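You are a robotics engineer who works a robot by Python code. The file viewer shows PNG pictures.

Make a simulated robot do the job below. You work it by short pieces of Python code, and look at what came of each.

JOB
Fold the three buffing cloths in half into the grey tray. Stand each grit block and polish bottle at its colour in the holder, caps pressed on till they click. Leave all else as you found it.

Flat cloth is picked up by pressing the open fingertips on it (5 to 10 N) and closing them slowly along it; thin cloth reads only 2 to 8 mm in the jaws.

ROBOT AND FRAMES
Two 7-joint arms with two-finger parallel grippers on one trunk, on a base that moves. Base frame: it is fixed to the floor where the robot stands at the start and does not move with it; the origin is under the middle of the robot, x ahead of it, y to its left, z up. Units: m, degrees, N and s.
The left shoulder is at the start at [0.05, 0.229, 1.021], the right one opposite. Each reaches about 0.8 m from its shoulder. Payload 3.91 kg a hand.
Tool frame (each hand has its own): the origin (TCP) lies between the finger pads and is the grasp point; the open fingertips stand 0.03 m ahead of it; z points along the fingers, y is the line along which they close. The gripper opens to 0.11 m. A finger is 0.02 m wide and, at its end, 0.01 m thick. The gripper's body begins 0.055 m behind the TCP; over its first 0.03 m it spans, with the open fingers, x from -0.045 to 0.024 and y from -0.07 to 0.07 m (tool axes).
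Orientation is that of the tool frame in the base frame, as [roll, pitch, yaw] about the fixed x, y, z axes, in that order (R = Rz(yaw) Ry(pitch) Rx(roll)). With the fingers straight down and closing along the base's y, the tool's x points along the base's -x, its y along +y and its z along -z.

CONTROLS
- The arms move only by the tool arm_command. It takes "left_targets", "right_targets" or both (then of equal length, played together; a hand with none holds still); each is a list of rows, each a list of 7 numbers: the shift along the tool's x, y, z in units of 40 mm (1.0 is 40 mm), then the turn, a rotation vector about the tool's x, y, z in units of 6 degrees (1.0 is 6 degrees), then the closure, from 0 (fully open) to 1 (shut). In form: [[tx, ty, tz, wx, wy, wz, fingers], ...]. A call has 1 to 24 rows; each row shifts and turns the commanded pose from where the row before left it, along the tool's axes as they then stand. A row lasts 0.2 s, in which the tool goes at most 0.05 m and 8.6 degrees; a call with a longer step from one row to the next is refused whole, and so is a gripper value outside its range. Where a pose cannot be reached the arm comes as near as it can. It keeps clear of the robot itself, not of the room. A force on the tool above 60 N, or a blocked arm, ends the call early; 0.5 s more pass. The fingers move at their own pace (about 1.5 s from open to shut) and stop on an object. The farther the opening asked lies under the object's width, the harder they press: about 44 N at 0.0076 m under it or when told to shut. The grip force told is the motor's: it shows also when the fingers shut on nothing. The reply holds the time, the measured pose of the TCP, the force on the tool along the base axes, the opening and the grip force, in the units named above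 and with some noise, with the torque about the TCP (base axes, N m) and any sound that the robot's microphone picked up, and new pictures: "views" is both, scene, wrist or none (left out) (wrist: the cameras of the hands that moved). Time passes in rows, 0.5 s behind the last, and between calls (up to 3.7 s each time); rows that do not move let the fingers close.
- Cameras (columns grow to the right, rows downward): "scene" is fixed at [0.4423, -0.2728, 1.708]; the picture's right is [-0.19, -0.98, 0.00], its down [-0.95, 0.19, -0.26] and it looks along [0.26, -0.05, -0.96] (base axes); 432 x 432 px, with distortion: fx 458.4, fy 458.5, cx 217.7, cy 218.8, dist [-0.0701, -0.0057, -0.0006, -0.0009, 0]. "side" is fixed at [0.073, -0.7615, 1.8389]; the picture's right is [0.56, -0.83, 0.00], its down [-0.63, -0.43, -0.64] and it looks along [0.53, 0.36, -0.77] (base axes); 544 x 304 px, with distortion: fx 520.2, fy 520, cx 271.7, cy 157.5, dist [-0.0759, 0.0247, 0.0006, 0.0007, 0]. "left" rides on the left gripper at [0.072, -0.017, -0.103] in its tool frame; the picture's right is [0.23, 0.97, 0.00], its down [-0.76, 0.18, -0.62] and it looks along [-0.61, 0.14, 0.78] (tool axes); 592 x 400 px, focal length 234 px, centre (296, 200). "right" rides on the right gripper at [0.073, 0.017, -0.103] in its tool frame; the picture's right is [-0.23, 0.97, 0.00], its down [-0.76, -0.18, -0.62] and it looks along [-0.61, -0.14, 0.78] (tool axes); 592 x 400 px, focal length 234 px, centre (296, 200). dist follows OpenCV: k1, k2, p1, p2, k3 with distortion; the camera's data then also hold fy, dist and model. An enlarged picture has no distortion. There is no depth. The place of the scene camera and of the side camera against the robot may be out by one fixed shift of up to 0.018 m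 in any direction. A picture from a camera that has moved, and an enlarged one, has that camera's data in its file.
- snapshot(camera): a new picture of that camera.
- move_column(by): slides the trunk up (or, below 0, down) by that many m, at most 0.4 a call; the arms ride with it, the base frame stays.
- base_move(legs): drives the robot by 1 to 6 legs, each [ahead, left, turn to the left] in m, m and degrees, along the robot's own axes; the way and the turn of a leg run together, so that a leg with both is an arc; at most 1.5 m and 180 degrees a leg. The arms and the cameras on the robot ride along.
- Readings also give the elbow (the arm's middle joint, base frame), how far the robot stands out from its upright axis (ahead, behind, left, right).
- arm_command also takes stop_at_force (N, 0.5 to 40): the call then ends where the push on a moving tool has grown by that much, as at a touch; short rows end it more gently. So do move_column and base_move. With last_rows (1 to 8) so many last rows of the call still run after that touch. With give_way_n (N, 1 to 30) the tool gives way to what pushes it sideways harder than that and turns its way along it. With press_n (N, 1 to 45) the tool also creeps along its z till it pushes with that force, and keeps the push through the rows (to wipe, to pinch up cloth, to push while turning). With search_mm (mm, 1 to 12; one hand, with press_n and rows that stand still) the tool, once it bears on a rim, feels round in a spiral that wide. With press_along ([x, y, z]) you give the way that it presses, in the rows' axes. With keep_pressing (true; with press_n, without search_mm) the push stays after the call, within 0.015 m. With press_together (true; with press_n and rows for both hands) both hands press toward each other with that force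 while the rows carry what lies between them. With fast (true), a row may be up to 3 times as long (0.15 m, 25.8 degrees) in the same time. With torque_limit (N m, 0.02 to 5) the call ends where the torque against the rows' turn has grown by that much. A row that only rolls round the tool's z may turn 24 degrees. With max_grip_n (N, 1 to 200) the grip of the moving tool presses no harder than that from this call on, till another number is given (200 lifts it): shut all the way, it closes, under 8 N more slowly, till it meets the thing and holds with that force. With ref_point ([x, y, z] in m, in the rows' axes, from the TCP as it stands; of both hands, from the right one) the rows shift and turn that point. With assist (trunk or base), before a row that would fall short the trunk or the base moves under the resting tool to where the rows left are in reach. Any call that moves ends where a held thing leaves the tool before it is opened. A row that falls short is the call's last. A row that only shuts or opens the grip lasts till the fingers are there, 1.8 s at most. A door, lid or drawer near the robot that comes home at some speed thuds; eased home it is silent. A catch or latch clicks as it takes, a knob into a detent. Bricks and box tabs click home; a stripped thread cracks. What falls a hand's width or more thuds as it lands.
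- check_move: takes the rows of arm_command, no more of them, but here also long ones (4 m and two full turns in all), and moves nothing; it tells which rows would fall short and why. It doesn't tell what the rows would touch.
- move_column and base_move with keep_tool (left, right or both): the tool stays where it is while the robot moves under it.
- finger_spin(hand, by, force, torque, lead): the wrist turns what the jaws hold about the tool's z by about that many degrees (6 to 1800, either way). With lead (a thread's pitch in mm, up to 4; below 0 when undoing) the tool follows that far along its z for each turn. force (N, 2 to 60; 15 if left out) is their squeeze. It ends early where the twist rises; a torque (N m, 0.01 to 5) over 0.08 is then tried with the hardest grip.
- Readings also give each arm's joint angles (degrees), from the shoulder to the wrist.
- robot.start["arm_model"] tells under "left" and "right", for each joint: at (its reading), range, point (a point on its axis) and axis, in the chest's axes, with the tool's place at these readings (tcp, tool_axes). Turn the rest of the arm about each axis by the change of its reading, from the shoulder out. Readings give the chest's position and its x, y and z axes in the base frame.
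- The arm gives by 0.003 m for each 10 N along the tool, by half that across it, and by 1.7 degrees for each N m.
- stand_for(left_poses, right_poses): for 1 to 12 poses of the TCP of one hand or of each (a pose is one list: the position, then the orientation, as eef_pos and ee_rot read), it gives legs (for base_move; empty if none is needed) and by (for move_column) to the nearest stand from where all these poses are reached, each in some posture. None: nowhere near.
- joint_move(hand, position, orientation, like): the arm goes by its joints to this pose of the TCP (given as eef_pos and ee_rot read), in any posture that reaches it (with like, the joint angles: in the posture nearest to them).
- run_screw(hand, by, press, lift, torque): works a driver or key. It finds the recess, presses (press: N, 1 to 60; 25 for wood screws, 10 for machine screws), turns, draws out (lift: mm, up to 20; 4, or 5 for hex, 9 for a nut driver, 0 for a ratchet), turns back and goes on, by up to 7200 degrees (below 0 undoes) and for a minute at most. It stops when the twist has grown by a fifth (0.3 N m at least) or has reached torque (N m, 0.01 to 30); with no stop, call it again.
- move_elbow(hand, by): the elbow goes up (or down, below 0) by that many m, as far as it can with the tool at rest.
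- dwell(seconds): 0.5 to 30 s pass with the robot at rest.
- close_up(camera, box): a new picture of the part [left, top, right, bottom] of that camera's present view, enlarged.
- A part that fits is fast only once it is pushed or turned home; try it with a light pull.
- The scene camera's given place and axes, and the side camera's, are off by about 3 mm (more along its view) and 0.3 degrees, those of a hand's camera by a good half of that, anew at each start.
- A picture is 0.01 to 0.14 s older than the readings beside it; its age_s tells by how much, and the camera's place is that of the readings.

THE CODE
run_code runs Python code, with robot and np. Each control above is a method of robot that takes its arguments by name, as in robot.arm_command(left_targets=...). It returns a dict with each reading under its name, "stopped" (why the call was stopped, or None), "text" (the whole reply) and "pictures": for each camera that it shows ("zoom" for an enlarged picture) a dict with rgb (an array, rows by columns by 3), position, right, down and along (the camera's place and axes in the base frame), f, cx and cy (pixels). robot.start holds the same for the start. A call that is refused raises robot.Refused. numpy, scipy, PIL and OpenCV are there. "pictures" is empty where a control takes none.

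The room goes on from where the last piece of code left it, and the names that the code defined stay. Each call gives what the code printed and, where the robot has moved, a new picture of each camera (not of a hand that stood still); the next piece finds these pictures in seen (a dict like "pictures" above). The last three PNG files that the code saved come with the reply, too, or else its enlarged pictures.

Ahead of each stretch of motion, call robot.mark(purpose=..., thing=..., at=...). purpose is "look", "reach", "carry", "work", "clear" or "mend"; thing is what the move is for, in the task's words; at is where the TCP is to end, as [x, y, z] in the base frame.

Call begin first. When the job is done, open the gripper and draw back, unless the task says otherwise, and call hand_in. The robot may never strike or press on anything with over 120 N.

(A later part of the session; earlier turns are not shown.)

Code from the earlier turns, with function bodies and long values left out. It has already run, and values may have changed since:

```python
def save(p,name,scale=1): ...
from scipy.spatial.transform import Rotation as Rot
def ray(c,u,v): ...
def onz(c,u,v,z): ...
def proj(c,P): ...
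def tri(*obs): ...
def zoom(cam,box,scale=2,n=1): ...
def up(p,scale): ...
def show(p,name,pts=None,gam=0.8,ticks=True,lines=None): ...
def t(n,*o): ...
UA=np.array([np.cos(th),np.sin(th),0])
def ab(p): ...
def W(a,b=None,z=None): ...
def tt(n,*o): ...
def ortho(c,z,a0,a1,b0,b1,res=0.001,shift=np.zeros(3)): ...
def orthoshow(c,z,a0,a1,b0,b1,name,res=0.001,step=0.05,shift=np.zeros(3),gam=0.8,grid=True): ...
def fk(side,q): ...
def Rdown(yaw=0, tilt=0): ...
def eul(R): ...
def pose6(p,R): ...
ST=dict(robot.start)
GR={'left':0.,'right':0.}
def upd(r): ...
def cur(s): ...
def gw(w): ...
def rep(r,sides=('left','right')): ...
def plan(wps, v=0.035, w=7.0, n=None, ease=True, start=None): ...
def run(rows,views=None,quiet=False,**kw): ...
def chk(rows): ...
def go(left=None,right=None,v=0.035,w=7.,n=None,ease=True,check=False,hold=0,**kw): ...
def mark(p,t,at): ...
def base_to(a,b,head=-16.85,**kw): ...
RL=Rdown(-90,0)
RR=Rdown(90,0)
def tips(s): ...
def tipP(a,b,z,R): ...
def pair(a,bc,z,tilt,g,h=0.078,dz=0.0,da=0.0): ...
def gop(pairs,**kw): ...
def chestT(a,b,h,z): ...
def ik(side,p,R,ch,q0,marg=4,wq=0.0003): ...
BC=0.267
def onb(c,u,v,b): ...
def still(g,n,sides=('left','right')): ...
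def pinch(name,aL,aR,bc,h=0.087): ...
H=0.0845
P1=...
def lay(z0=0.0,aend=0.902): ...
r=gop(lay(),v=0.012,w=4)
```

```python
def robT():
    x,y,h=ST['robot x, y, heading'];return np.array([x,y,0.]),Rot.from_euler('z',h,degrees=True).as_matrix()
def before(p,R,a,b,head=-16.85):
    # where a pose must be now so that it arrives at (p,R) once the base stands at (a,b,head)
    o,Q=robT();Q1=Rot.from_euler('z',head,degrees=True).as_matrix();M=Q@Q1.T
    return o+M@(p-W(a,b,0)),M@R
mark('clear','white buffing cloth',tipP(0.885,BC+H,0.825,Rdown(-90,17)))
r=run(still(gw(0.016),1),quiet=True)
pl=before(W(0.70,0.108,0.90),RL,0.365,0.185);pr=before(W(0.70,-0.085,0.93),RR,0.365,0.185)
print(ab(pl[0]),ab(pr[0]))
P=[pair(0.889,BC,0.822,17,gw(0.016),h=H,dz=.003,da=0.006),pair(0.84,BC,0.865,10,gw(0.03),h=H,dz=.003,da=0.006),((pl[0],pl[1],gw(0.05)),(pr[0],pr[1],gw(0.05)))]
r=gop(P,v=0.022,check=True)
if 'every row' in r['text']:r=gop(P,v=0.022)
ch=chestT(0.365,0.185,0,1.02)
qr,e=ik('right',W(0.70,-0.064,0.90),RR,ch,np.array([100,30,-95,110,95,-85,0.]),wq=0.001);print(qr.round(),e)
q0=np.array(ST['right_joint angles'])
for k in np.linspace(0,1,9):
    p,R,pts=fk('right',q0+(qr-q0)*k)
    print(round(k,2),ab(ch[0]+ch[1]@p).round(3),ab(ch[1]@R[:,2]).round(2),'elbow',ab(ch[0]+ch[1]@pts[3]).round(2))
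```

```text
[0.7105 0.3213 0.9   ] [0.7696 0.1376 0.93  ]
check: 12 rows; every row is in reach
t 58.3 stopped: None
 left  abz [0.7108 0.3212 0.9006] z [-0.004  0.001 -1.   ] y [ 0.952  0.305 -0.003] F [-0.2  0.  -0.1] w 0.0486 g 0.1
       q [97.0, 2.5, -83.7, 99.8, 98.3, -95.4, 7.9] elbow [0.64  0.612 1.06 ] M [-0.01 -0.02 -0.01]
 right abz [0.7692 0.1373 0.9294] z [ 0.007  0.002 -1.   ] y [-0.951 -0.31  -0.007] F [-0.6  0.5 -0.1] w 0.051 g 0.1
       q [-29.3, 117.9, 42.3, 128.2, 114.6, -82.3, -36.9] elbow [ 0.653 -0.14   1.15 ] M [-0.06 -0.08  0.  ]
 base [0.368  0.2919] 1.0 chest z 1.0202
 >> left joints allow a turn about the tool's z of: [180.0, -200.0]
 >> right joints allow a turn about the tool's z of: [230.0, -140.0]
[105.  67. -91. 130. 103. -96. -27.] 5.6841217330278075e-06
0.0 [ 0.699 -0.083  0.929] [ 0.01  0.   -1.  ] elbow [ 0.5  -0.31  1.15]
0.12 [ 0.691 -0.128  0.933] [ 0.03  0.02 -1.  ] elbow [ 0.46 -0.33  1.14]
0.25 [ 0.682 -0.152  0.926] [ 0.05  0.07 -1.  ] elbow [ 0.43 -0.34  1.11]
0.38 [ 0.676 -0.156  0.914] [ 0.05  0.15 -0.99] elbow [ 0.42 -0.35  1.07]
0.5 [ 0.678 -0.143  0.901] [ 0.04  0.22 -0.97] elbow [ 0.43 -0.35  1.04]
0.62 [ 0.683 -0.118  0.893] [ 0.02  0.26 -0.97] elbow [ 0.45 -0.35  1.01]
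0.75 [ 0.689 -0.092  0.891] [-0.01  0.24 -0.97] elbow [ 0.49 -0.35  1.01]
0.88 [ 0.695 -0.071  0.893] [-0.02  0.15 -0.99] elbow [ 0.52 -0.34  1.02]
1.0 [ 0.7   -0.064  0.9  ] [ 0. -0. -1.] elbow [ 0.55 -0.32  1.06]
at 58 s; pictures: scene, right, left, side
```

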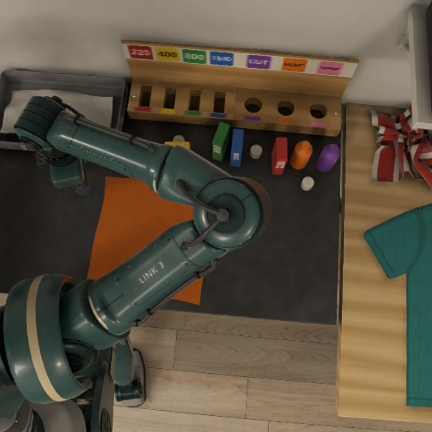

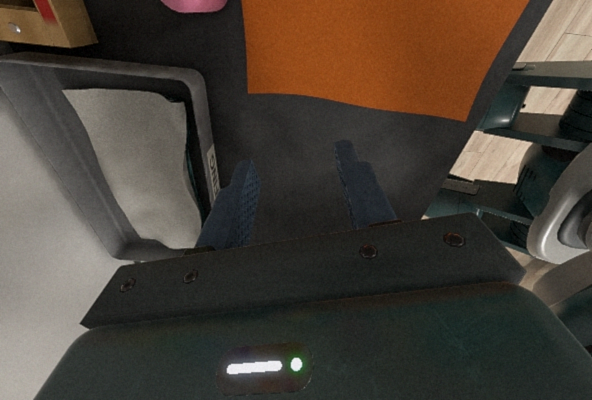

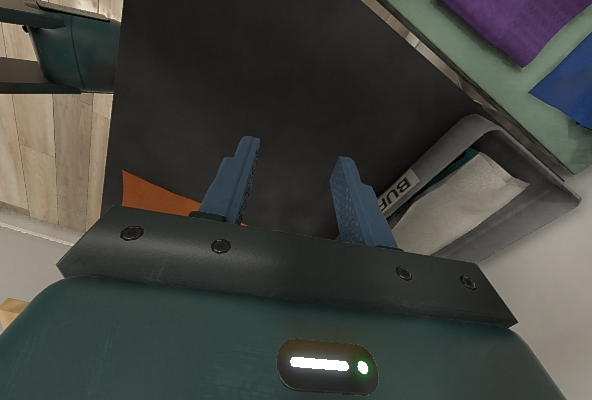

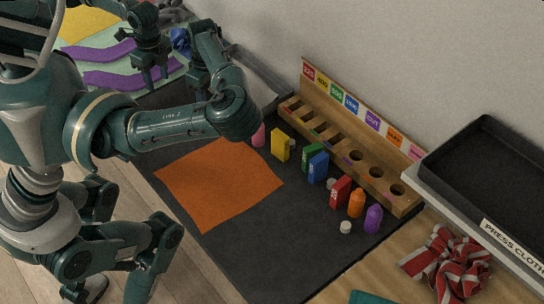

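```python
mark('reach','orange buffing cloth',W(0.70,-0.064,0.792))
r=base_to(0.368,0.183)
r=upd(robot.joint_move(hand='right',position=[float(x) for x in W(0.70,-0.064,0.885)],orientation=[float(x) for x in eul(RR)],like=[102,67,-93,130,100,-93,-27]));rep(r)
A=zoom('scene',[0,55,130,185],2,3);show(A,'s.png',gam=0.9)
```

```text
t 60.1 stopped: None
 left  abz [0.7044 0.1084 0.9007] z [-0.003  0.002 -1.   ] y [ 1.     0.001 -0.003] F [-0.1  0.3 -0.2] w 0.0486 g 0.0
       q [97.0, 2.6, -83.7, 99.7, 98.2, -95.4, 7.8] elbow [0.725 0.406 1.06 ] M [-0.03  0.01 -0.01]
 right abz [ 0.7038 -0.0843  0.9298] z [ 0.007  0.    -1.   ] y [-1.    -0.004 -0.007] F [-0.3  0.1 -0.1] w 0.051 g 0.1
       q [-29.4, 118.1, 42.4, 128.1, 114.7, -82.2, -36.8] elbow [ 0.51  -0.314  1.151] M [-0.03 -0.05  0.01]
 base [0.3715 0.1781] -16.8 chest z 1.0201
t 64.9 stopped: None
 left  abz [0.7041 0.1075 0.9006] z [-0.003  0.002 -1.   ] y [ 1.    -0.001 -0.003] F [ 0.1  0.1 -0.1] w 0.0486 g 0.0
       q [96.9, 2.6, -83.6, 99.7, 98.2, -95.4, 7.8] elbow [0.725 0.406 1.06 ] M [-0.02  0.03  0.  ]
 right abz [ 0.6997 -0.0646  0.8846] z [-0.002 -0.003 -1.   ] y [-1.     0.001  0.002] F [-0.3  0.5 -0.2] w 0.051 g 0.0
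       q [99.9, 67.4, -88.8, 131.5, 99.8, -95.4, -25.2] elbow [ 0.555 -0.325  1.044] M [-0.07 -0.03  0.  ]
 base [0.3715 0.1778] -16.8 chest z 1.0201
at 65 s; pictures: scene, right, left, side, s.png
```

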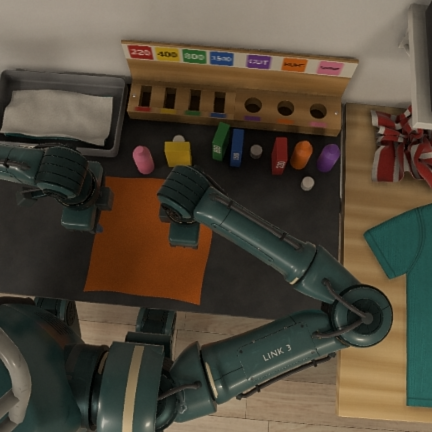

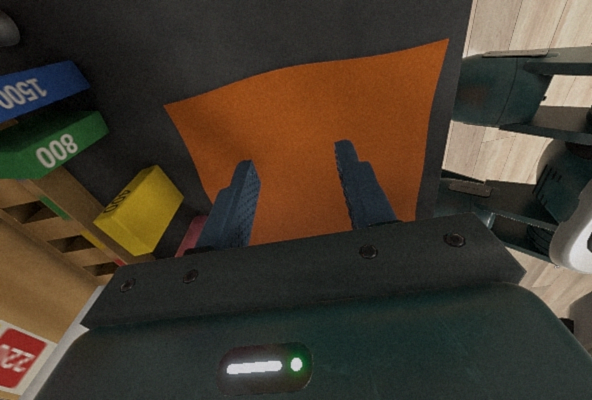

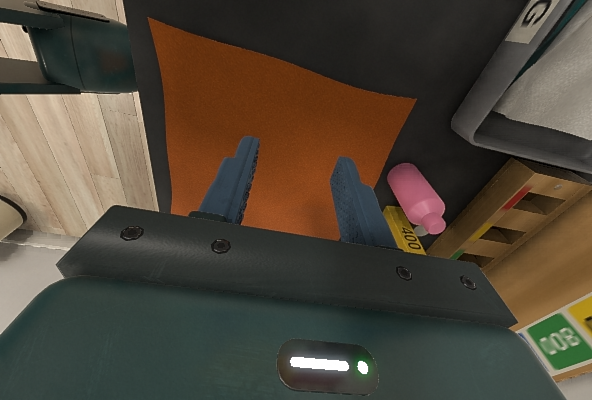

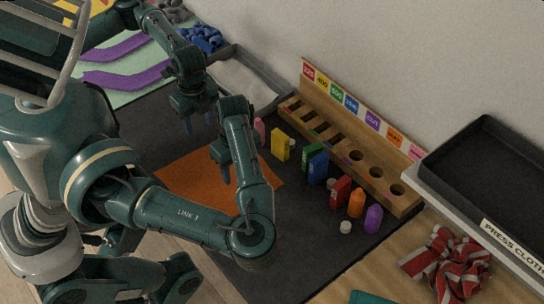

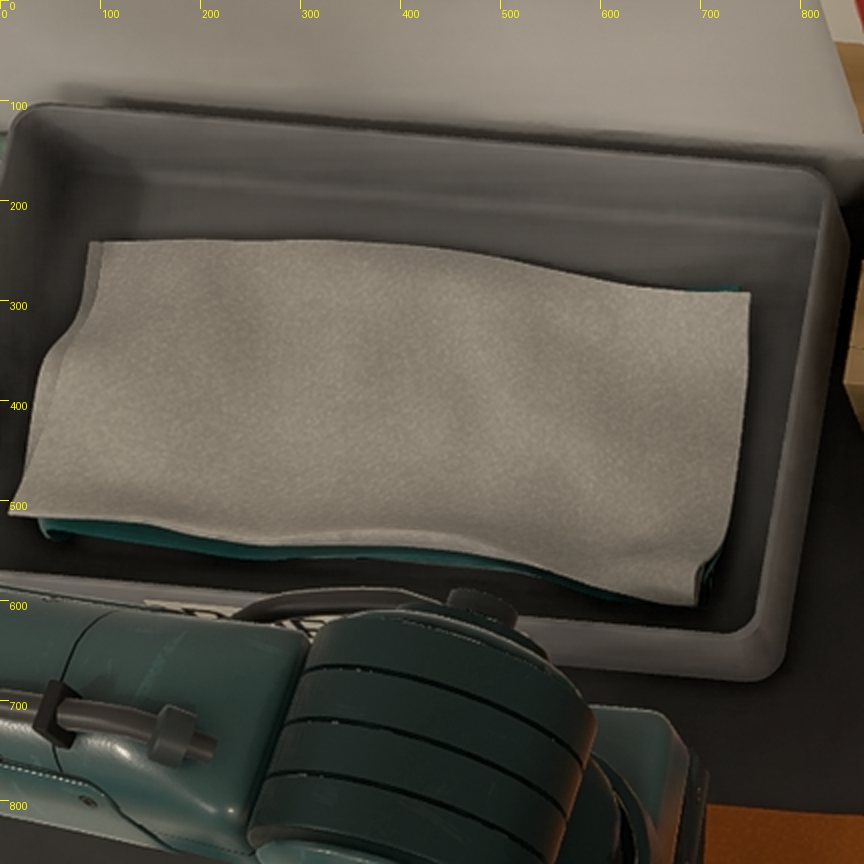

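```python
l=seen['left'];r_=seen['right']
def scalefit(c,p1,p2,L=0.2525):
    best=min(np.arange(.745,.775,.0005),key=lambda z:abs(np.linalg.norm(onz(c,*p1,z)-onz(c,*p2,z))-L))
    a,b=ab(onz(c,*p1,best)),ab(onz(c,*p2,best));print(a,b,(a+b)/2)
scalefit(l,(147,16),(417,99));scalefit(r_,(163,105),(449,38))
```

```text
[0.5675 0.1503 0.758 ] [0.8197 0.1422 0.758 ] [0.6936 0.1462 0.758 ]
[ 0.82   -0.1007  0.761 ] [ 0.5677 -0.0947  0.761 ] [ 0.6939 -0.0977  0.761 ]
at 65 s; pictures: none, as the robot has not moved
```

```python
mark('reach','orange buffing cloth',W(0.698,0.110,0.7885))
r=go([(W(0.6985,0.110,0.793),Rdown(-90,-0.6),gw(0.046))],[(W(0.698,-0.062,0.796),RR,gw(0.046))],v=0.025)
M0={s:ab(ST[s+'_moment']) for s in('left','right')}
r=run(still(GR['left'],5),press_n=7,keep_pressing=True)
for s in M0:
    F=ab(ST[s+'_force']);M=ab(ST[s+'_moment'])-M0[s];print(s,'load centre along a',(-0.03*F[0]-M[1])/F[2])
```

```text
t 66.6 stopped: None
 left  abz [0.6987 0.1107 0.7929] z [-0.005  0.002 -1.   ] y [ 1.    -0.001 -0.005] F [-0.2  0.2  0. ] w 0.0456 g 0.0
       q [87.2, 3.2, -94.3, 102.3, 86.6, -86.3, 9.1] elbow [0.728 0.408 1.004] M [-0.02 -0.02 -0.01]
 right abz [ 0.6987 -0.0617  0.7963] z [-0.002 -0.002 -1.   ] y [-1.    -0.001  0.002] F [-0.2  0.7  0.2] w 0.0479 g 0.1
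       q [87.8, 67.3, -95.4, 132.4, 84.4, -85.2, -24.6] elbow [ 0.557 -0.325  1.014] M [-0.1  -0.03  0.01]
 base [0.3715 0.1778] -16.8 chest z 1.0207
 >> left joints allow a turn about the tool's z of: [180.0, -160.0]
 >> right joints allow a turn about the tool's z of: [190.0, -140.0]
t 67.7 stopped: None
 left  abz [0.6989 0.1104 0.7886] z [-0.005  0.    -1.   ] y [ 1.    -0.001 -0.005] F [0.2 1.2 9.2] w 0.0456 g 0.1
       q [86.6, 3.1, -94.7, 102.0, 86.1, -85.9, 8.9] elbow [0.728 0.408 1.001] M [ 0.06  0.07 -0.01]
 right abz [ 0.6981 -0.0613  0.7912] z [ 0.    -0.002 -1.   ] y [-1.    -0.003 -0.   ] F [-0.9 -0.1  8.2] w 0.0456 g 3.1
       q [87.0, 67.2, -95.7, 132.3, 83.4, -84.6, -24.4] elbow [ 0.558 -0.324  1.012] M [-0.19 -0.05  0.01]
 base [0.3715 0.1778] -16.8 chest z 1.0208
 >> left joints allow a turn about the tool's z of: [180.0, -160.0]
 >> right joints allow a turn about the tool's z of: [190.0, -140.0]
left load centre along a -0.009913164561913247
right load centre along a 0.005731225681346959
at 68 s; pictures: scene, right, left, side
```

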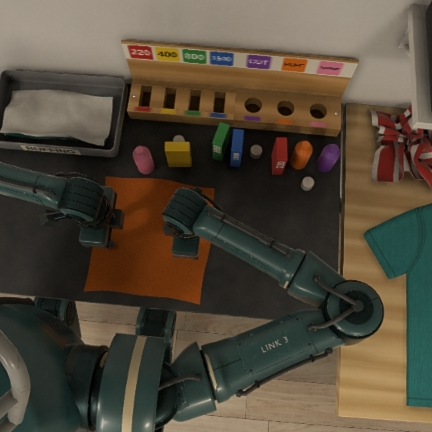

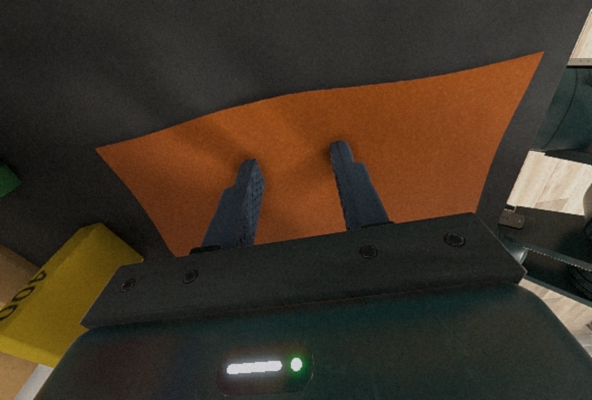

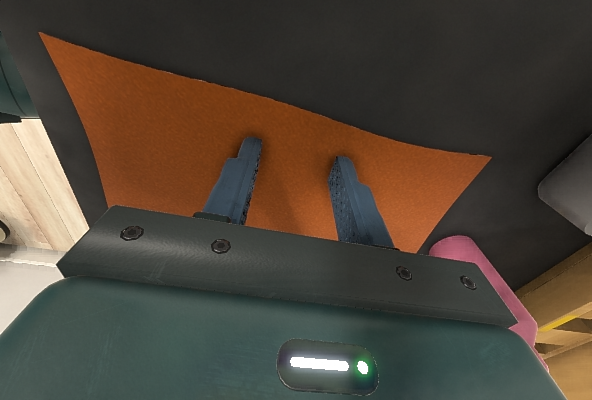

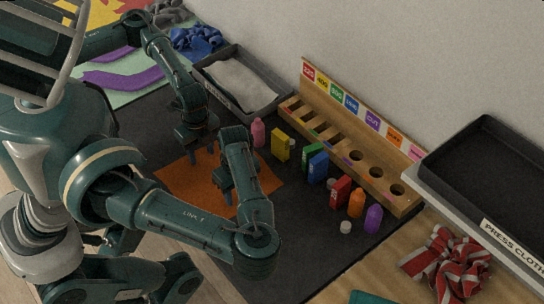

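```python
mark('work','orange buffing cloth',W(0.698,0.110,0.7885))
rows=[[0,0,0,0,0,0,float(x)] for x in np.linspace(GR['left'],1,10)[1:]]+[[0,0,0,0,0,0,1.]]*2
r=run({'left':rows,'right':rows},press_n=7)
show(zoom('right',[215,70,375,200],1.5,2),'r.png',gam=0.8);show(zoom('left',[225,70,385,200],1.5,2),'l.png',gam=0.8)
```

```text
t 71.4 stopped: stopped in row 8 (left hand): the held thing left the tool; the commanded pose is now the measured one
 left  abz [0.6998 0.11   0.789 ] z [-0.005  0.    -1.   ] y [ 1.    -0.001 -0.005] F [0.6 0.1 0.4] w 0.0037 g 0.4
       q [86.7, 3.1, -94.5, 101.9, 86.1, -86.0, 8.8] elbow [0.728 0.408 1.001] M [-0.    0.01 -0.01]
 right abz [ 0.6996 -0.0608  0.792 ] z [ 0.01  -0.002 -1.   ] y [-1.    -0.003 -0.01 ] F [-0.3  0.7  1.4] w 0.0051 g 3.7
       q [87.0, 67.2, -95.4, 132.6, 83.0, -84.7, -24.2] elbow [ 0.557 -0.325  1.011] M [-0.08 -0.08 -0.01]
 base [0.3714 0.1778] -16.8 chest z 1.0204
 >> left joints allow a turn about the tool's z of: [180.0, -160.0]
 >> right joints allow a turn about the tool's z of: [190.0, -140.0]
 >> stopped in row 8 (left hand): the held thing left the tool; the commanded pose is now the measured one
at 71 s; pictures: scene, right, left, side, r.png, l.png
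```

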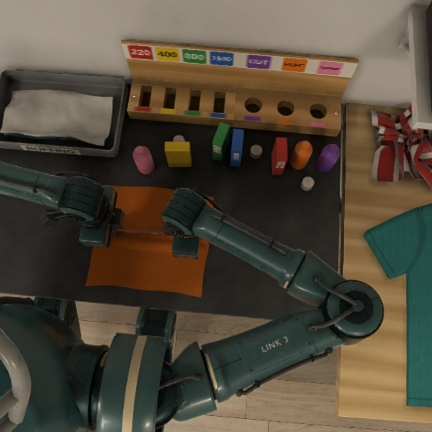

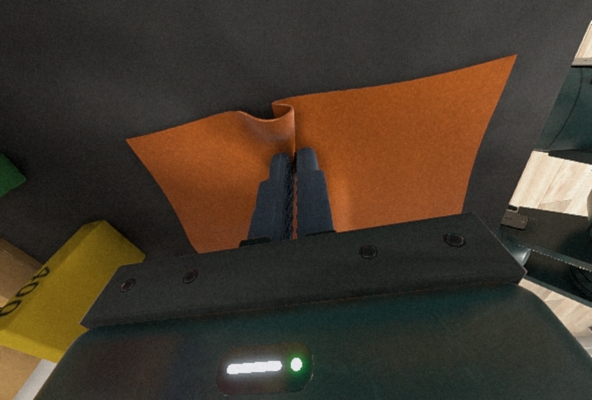

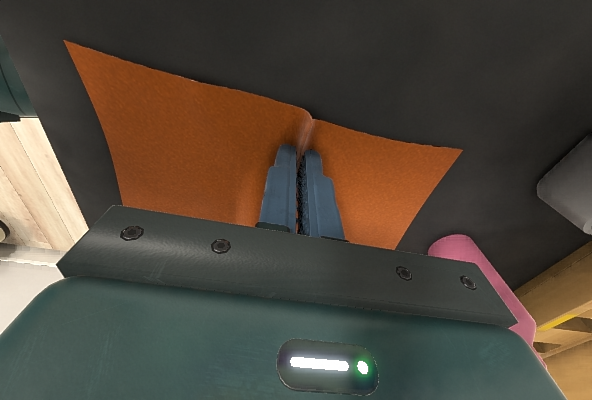

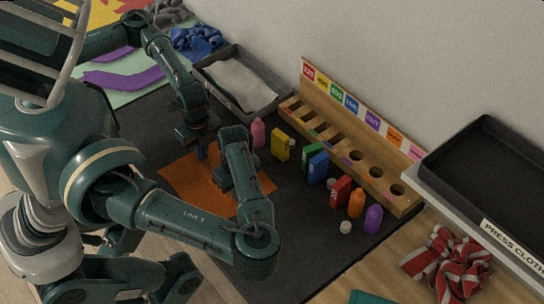

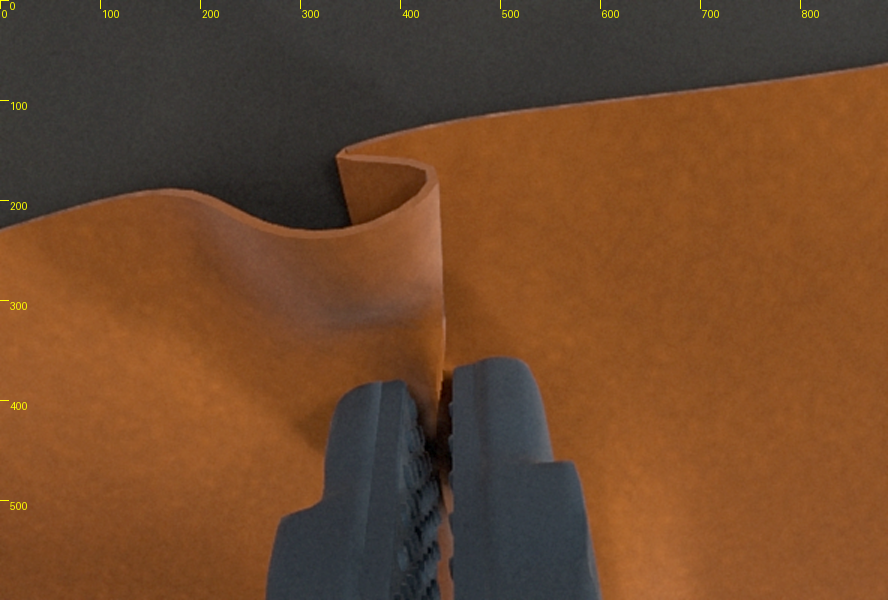

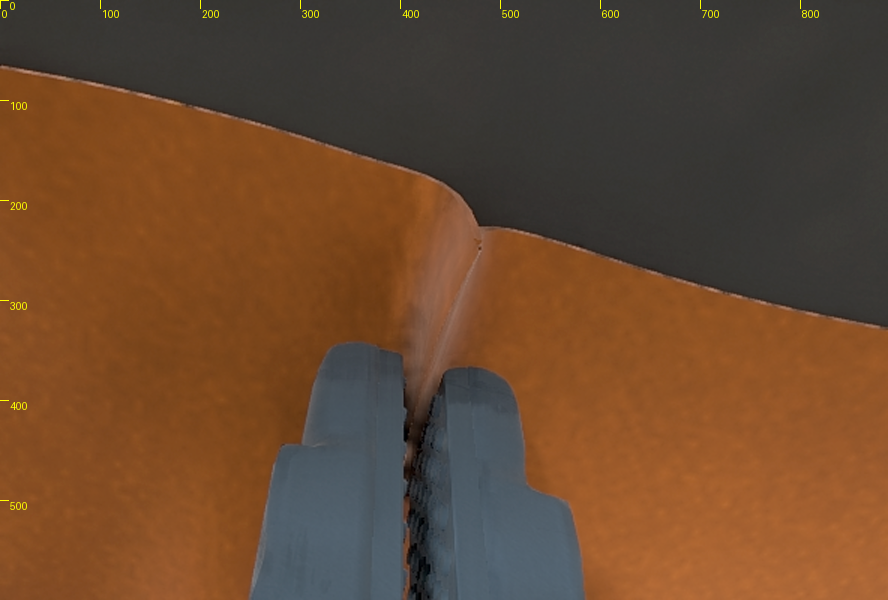

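```python
r=run(still(1,2))
mark('carry','orange buffing cloth',tipP(0.903,BC+H,0.783,Rdown(-90,17)))
r=go([(W(0.699,0.109,0.835),RL,1)],[(W(0.699,-0.060,0.838),RR,1)],v=0.015)
```

```text
t 72.2 stopped: None
 left  abz [0.6998 0.1101 0.7892] z [-0.005  0.    -1.   ] y [ 1.    -0.001 -0.005] F [ 0.2 -0.   0.2] w 0.002 g 43.9
       q [86.7, 3.1, -94.5, 101.9, 86.1, -86.0, 8.8] elbow [0.728 0.408 1.001] M [-0.02  0.03 -0.01]
 right abz [ 0.7003 -0.0601  0.7926] z [ 0.014 -0.002 -1.   ] y [-1.    -0.003 -0.014] F [0.9 1.7 3.3] w 0.002 g 43.6
       q [87.0, 67.2, -95.4, 132.6, 82.9, -84.6, -24.2] elbow [ 0.558 -0.324  1.012] M [-0.08 -0.1   0.01]
 base [0.3715 0.1778] -16.8 chest z 1.0207
 >> left joints allow a turn about the tool's z of: [180.0, -160.0]
 >> right joints allow a turn about the tool's z of: [190.0, -140.0]
t 73.4 stopped: None
 left  abz [0.6988 0.109  0.834 ] z [ 0.003 -0.    -1.   ] y [ 1.    -0.001  0.003] F [-0.  -0.2 -0.1] w 0.002 g 43.6
       q [90.5, 3.1, -89.8, 102.7, 90.4, -90.1, 9.5] elbow [0.728 0.408 1.023] M [ 0.01  0.02 -0.01]
 right abz [ 0.6986 -0.0617  0.8367] z [-0.009 -0.005 -1.   ] y [-1.    -0.001  0.009] F [-0.3  0.5  0.3] w 0.002 g 43.9
       q [91.8, 67.4, -90.6, 132.6, 91.5, -90.7, -24.6] elbow [ 0.557 -0.325  1.025] M [-0.05 -0.04 -0.01]
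 base [0.3715 0.1778] -16.8 chest z 1.0207
 >> left joints allow a turn about the tool's z of: [180.0, -160.0]
 >> right joints allow a turn about the tool's z of: [190.0, -140.0]
at 73 s; pictures: scene, right, left, side
```

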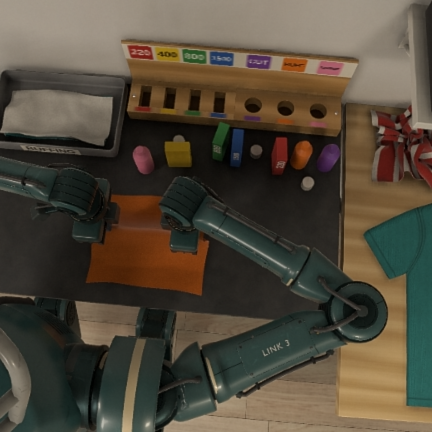

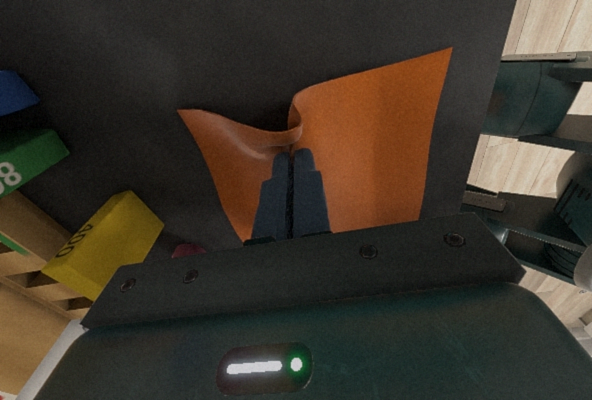

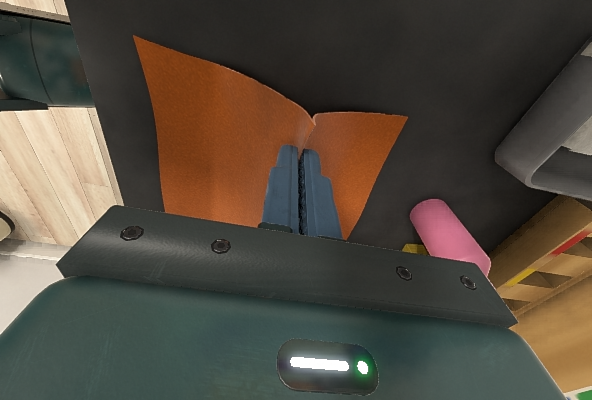

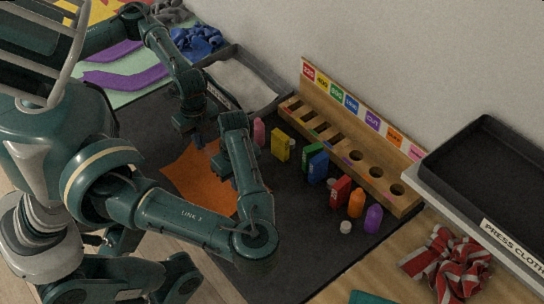

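```python
l=seen['left'];r_=seen['right']
for n,c,z,pts in (('L',l,.7585,[(133,35),(408,116),(160,160),(355,215)]),('R',r_,.761,[(177,109),(453,46),(225,205),(425,170)])):
    for u,v in pts:print(n,u,v,ab(onz(c,u,v,z)))
show(up(l,2),'l.png');show(up(r_,2),'r.png')
```

```text
L 133 35 [0.5856 0.1482 0.7585]
L 408 116 [0.7791 0.1413 0.7585]
L 160 160 [0.5908 0.0591 0.7585]
L 355 215 [0.7783 0.0369 0.7585]
R 177 109 [ 0.7812 -0.1004  0.761 ]
R 453 46 [ 0.5873 -0.0955  0.761 ]
R 225 205 [ 0.7843 -0.0061  0.761 ]
R 425 170 [ 0.5951 -0.0023  0.761 ]
at 73 s; pictures: l.png, r.png
```

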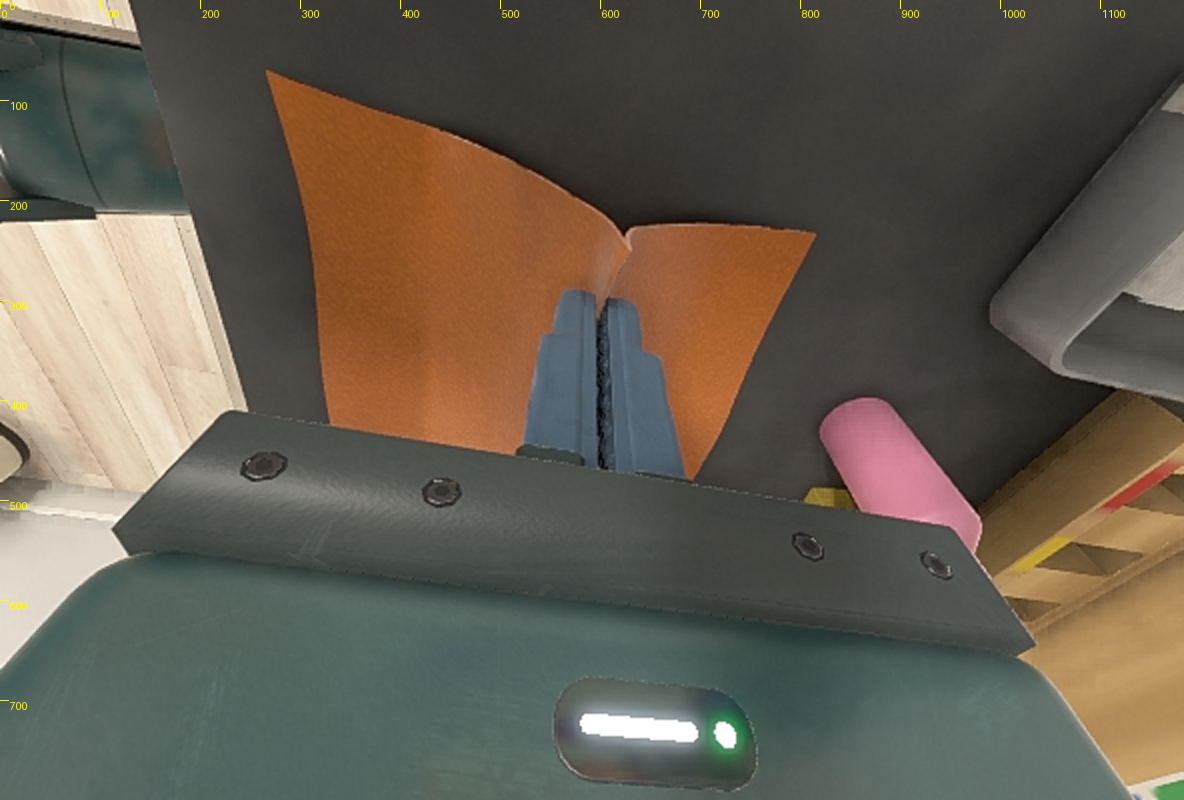

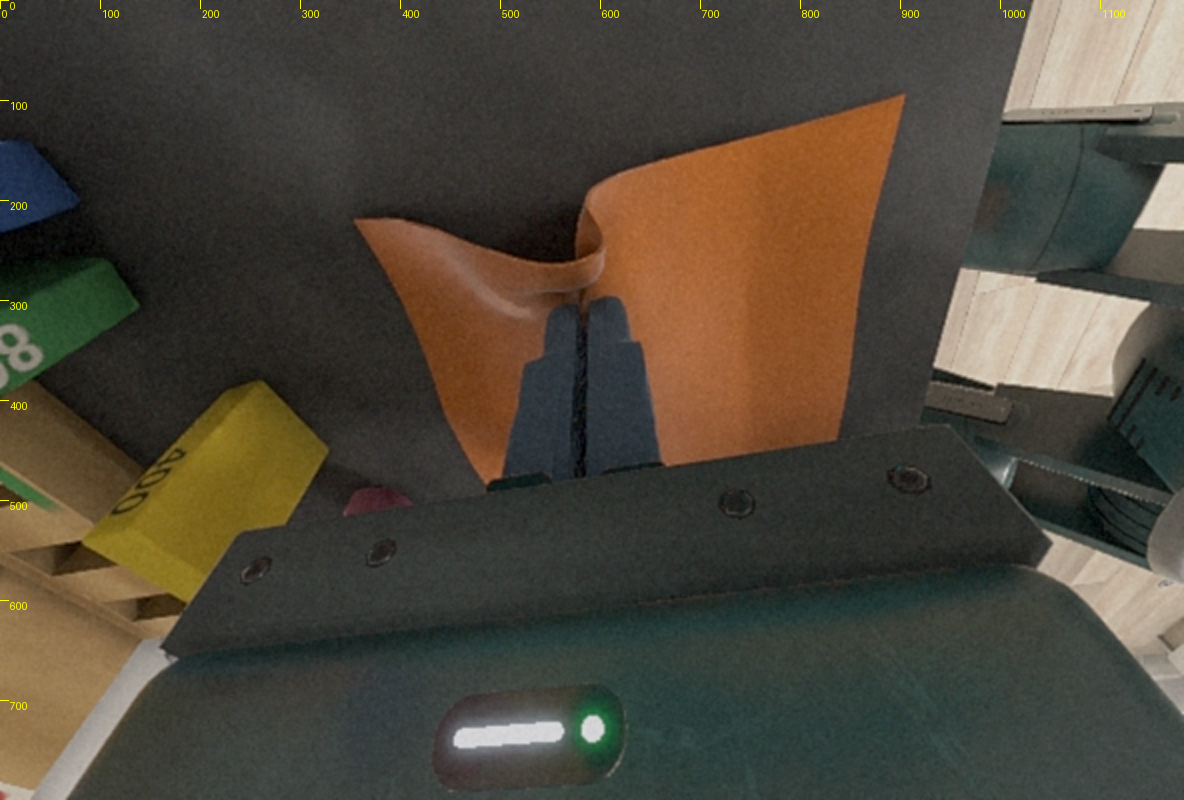

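```python
def relcam(s,c):
    p,R=cur(s);return dict(position=R.T@(c['position']-p),right=R.T@c['right'],down=R.T@c['down'],along=R.T@c['along'])
CAM={'left':relcam('left',seen['left']),'right':relcam('right',seen['right'])}
def camat(s,p,R):
    k=CAM[s];return dict(position=p+R@k['position'],right=R@k['right'],down=R@k['down'],along=R@k['along'],f=234.,cx=296.,cy=200.)
c=camat('left',W(0.6998,0.11,0.789),Rdown(-90,-0.3));print('orange L',ab(onz(c,63,40,.7585)),ab(onz(c,462,150,.7585)))
c=camat('right',W(0.6996,-0.0608,0.792),Rdown(90,0.57));print('orange R',ab(onz(c,517,54,.761)),ab(onz(c,125,138,.761)))
c=camat('left',W(0.6965,0.3683,0.7887),Rdown(-90,-0.5));print('white L',ab(onz(c,77,42,.7585)),ab(onz(c,477,155,.7585)))
c=camat('right',W(0.703,0.1964,0.794),Rdown(90,0.57));print('white R',ab(onz(c,504,56,.762)),ab(onz(c,117,131,.762)))
```

```text
orange L [0.5771 0.1476 0.7585] [0.7985 0.1412 0.7585]
orange R [ 0.5831 -0.0937  0.761 ] [ 0.7995 -0.099   0.761 ]
white L [0.5799 0.4066 0.7585] [0.8058 0.3988 0.7585]
white R [0.5917 0.1633 0.762 ] [0.8055 0.1535 0.762 ]
at 73 s; pictures: none, as the robot has not moved
```

```python
mark('mend','orange buffing cloth',W(0.70,0.110,0.80))
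r=go([(W(0.703,0.110,0.791),Rdown(-90,-0.3),1)],[(W(0.703,-0.061,0.794),RR,1)],v=0.012,quiet=True)
r=run(still(gw(0.05),1),quiet=True)
r=go([(W(0.700,0.110,0.806),Rdown(-90,-0.3),None)],[(W(0.700,-0.061,0.809),RR,None)],n=2)
show(up(robot.snapshot(camera='left')['pictures']['left'],2),'l.png');show(up(robot.snapshot(camera='right')['pictures']['right'],2),'r.png')
```

```text
t 78.1 stopped: None
 left  abz [0.7003 0.1106 0.8056] z [-0.007 -0.002 -1.   ] y [ 1.     0.008 -0.007] F [0.2 0.3 0.2] w 0.0503 g 0.2
       q [87.4, 3.4, -92.2, 102.3, 87.4, -88.1, 9.2] elbow [0.728 0.411 1.006] M [-0.03  0.03 -0.02]
 right abz [ 0.6998 -0.0624  0.8022] z [-0.005 -0.007 -1.   ] y [-1.    -0.001  0.005] F [-0.4  0.4  0. ] w 0.0503 g 0.1
       q [86.9, 67.2, -92.9, 132.2, 85.4, -87.0, -24.8] elbow [ 0.558 -0.324  1.012] M [-0.05 -0.07  0.  ]
 base [0.3715 0.1778] -16.8 chest z 1.0207
 >> left joints allow a turn about the tool's z of: [180.0, -160.0]
 >> right joints allow a turn about the tool's z of: [190.0, -140.0]
at 78 s; pictures: scene, right, left, side, l.png, r.png
```

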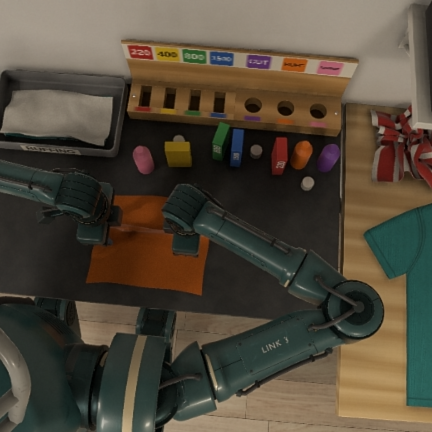

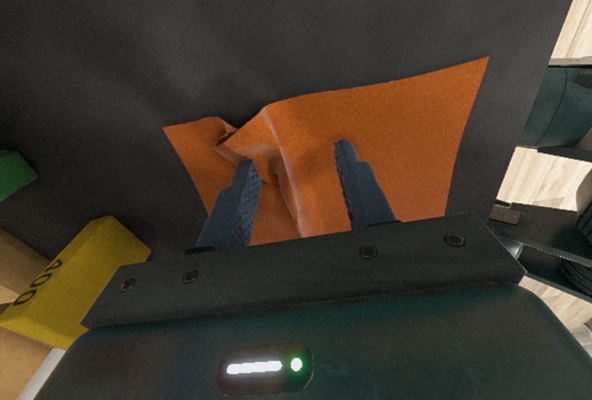

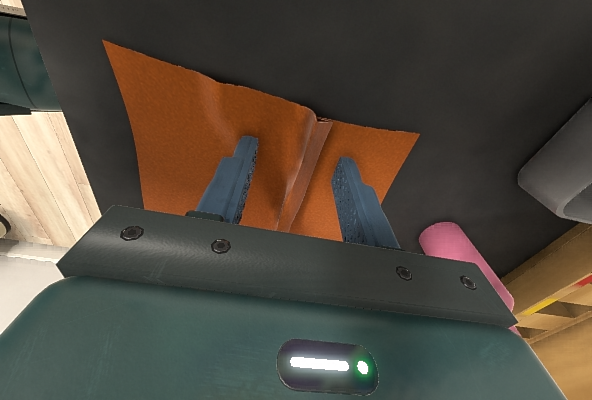

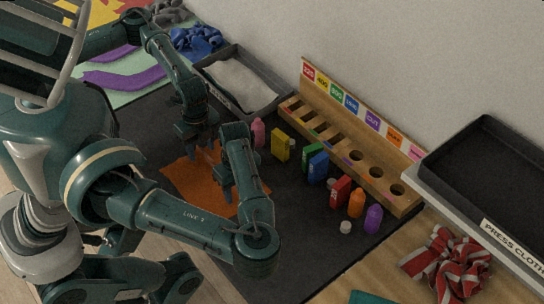

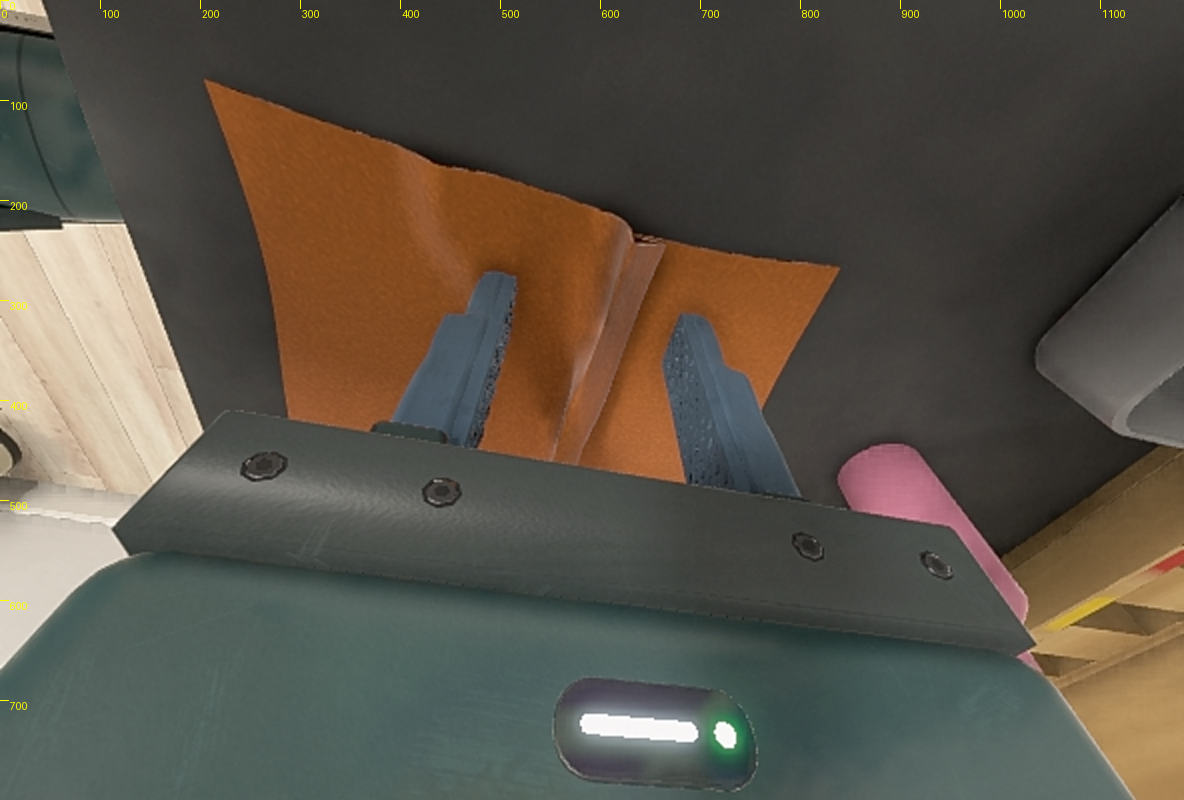

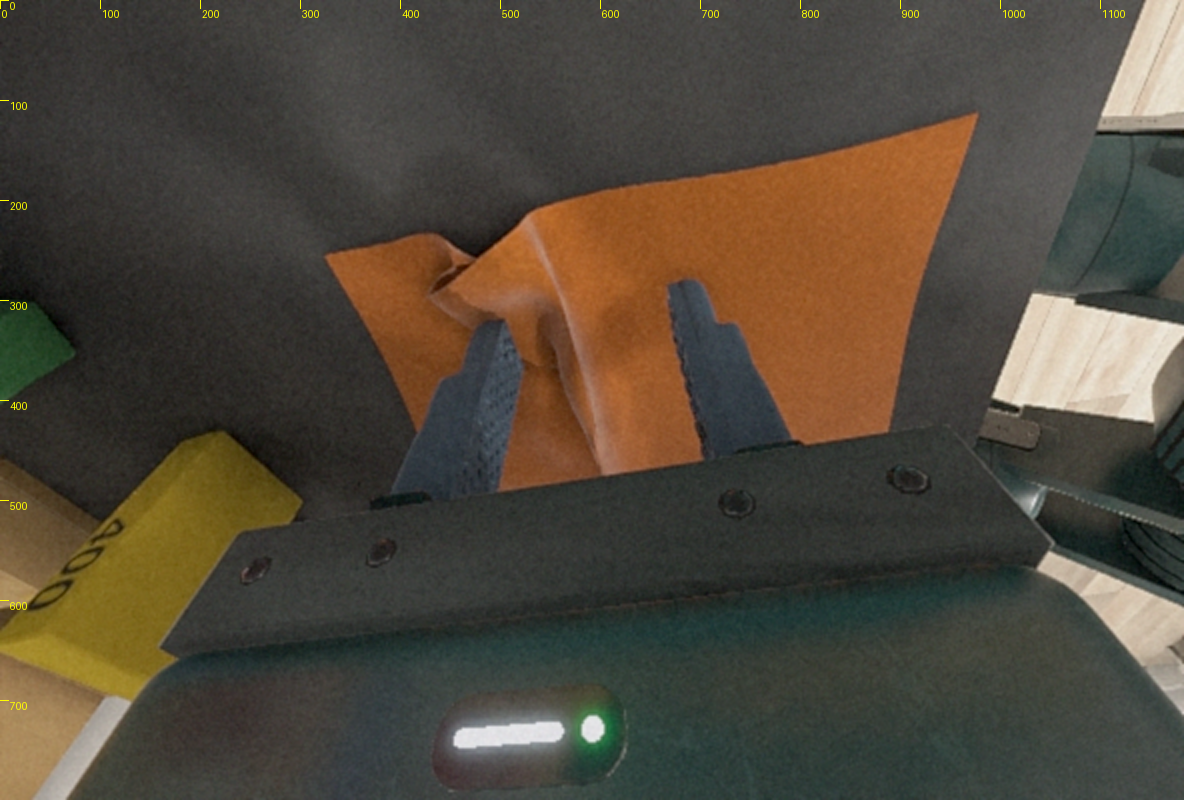

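```python
l=seen['left'];r_=seen['right']
for n,c,z,pts in (('L',l,.7585,[(102,40),(420,133),(333,122),(300,200)]),('R',r_,.761,[(163,127),(489,56),(215,148),(280,190)])):
    for u,v in pts:print(n,u,v,ab(onz(c,u,v,z)))
mark('mend','orange buffing cloth',W(0.712,0.110,0.789))
r=go([(W(0.704,0.110,0.800),Rdown(-90,-0.4),gw(0.058)),(W(0.704,0.110,0.793),Rdown(-90,-0.4),gw(0.058))],[(W(0.709,-0.058,0.803),RR,gw(0.058)),(W(0.709,-0.058,0.796),RR,gw(0.058))],n=3,quiet=True)
r=run(still(GR['left'],4),press_n=5,keep_pressing=True)
```

```text
L 102 40 [0.5845 0.1474 0.7585]
L 420 133 [0.7775 0.1413 0.7585]
L 333 122 [0.7189 0.1346 0.7585]
L 300 200 [0.714  0.0668 0.7585]
R 163 127 [ 0.7785 -0.0992  0.761 ]
R 489 56 [ 0.5875 -0.0942  0.761 ]
R 215 148 [ 0.7528 -0.0784  0.761 ]
R 280 190 [ 0.7196 -0.0351  0.761 ]
t 80.2 stopped: None
 left  abz [0.7038 0.1097 0.7888] z [-0.005 -0.002 -1.   ] y [ 1.    -0.001 -0.005] F [0.1 0.7 6.5] w 0.0585 g 0.4
       q [85.7, 3.2, -93.8, 101.1, 85.4, -86.7, 7.9] elbow [0.728 0.409 0.997] M [ 0.04  0.02 -0.01]
 right abz [ 0.7081 -0.0577  0.792 ] z [ 0.005  0.002 -1.   ] y [-1.    -0.001 -0.005] F [-1.2 -0.6  4.8] w 0.0578 g 0.0
       q [85.3, 65.8, -93.3, 130.5, 83.3, -85.2, -24.8] elbow [ 0.564 -0.321  1.008] M [-0.06 -0.19 -0.02]
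 base [0.3715 0.1778] -16.8 chest z 1.0209
 >> left joints allow a turn about the tool's z of: [180.0, -170.0]
 >> right joints allow a turn about the tool's z of: [190.0, -140.0]
at 80 s; pictures: scene, right, left, side
```

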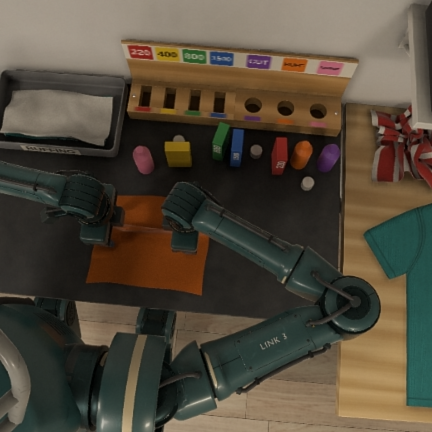

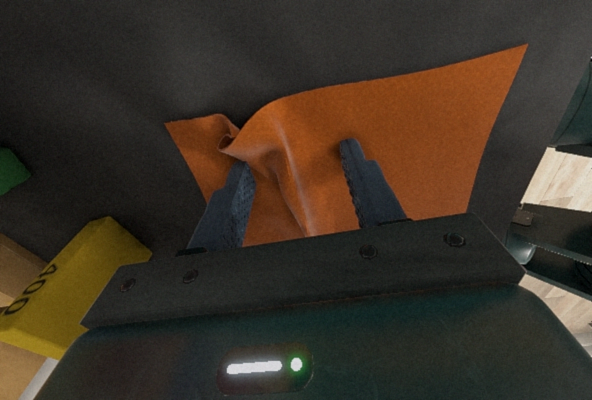

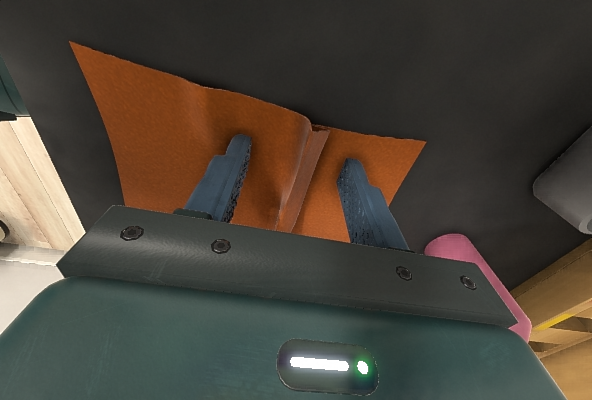

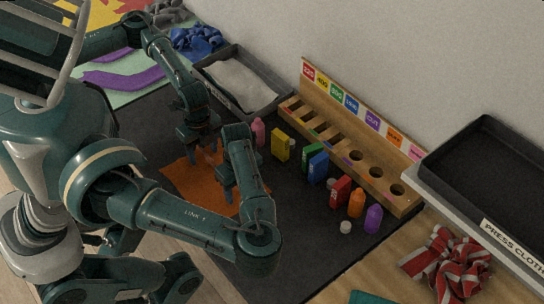

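```python
pl,Rl=cur('left');pr,Rr=cur('right')
rows=plan({'left':[(pl+0.012*UA,None,gw(0.108))],'right':[(pr+0.012*UA,Rdown(90,0.6),gw(0.108))]},n=8,ease=False)
for s in rows:rows[s]+=[[0,0,0,0,0,0,rows[s][-1][6]]]
r=run(rows,press_n=6)
show(up(robot.snapshot(camera='left')['pictures']['left'],2),'l.png');show(up(robot.snapshot(camera='right')['pictures']['right'],2),'r.png')
```

```text
t 82.3 stopped: None
 left  abz [0.7142 0.1092 0.7887] z [-0.005  0.    -1.   ] y [ 1.    -0.003 -0.005] F [-1.5  0.7  5.5] w 0.1078 g 0.0
       q [85.7, 3.2, -93.6, 99.1, 85.6, -86.8, 5.8] elbow [0.728 0.41  0.996] M [0.   0.06 0.  ]
 right abz [ 0.7191 -0.0576  0.792 ] z [ 0.009 -0.003 -1.   ] y [-1.     0.001 -0.009] F [-2.6 -0.5  4.8] w 0.1078 g 0.0
       q [85.2, 64.5, -93.0, 128.3, 83.4, -85.5, -25.7] elbow [ 0.571 -0.318  1.007] M [-0.07 -0.12 -0.01]
 base [0.3714 0.1778] -16.8 chest z 1.0208
 >> left joints allow a turn about the tool's z of: [170.0, -170.0]
 >> right joints allow a turn about the tool's z of: [190.0, -140.0]
at 82 s; pictures: scene, right, left, side, l.png, r.png
```

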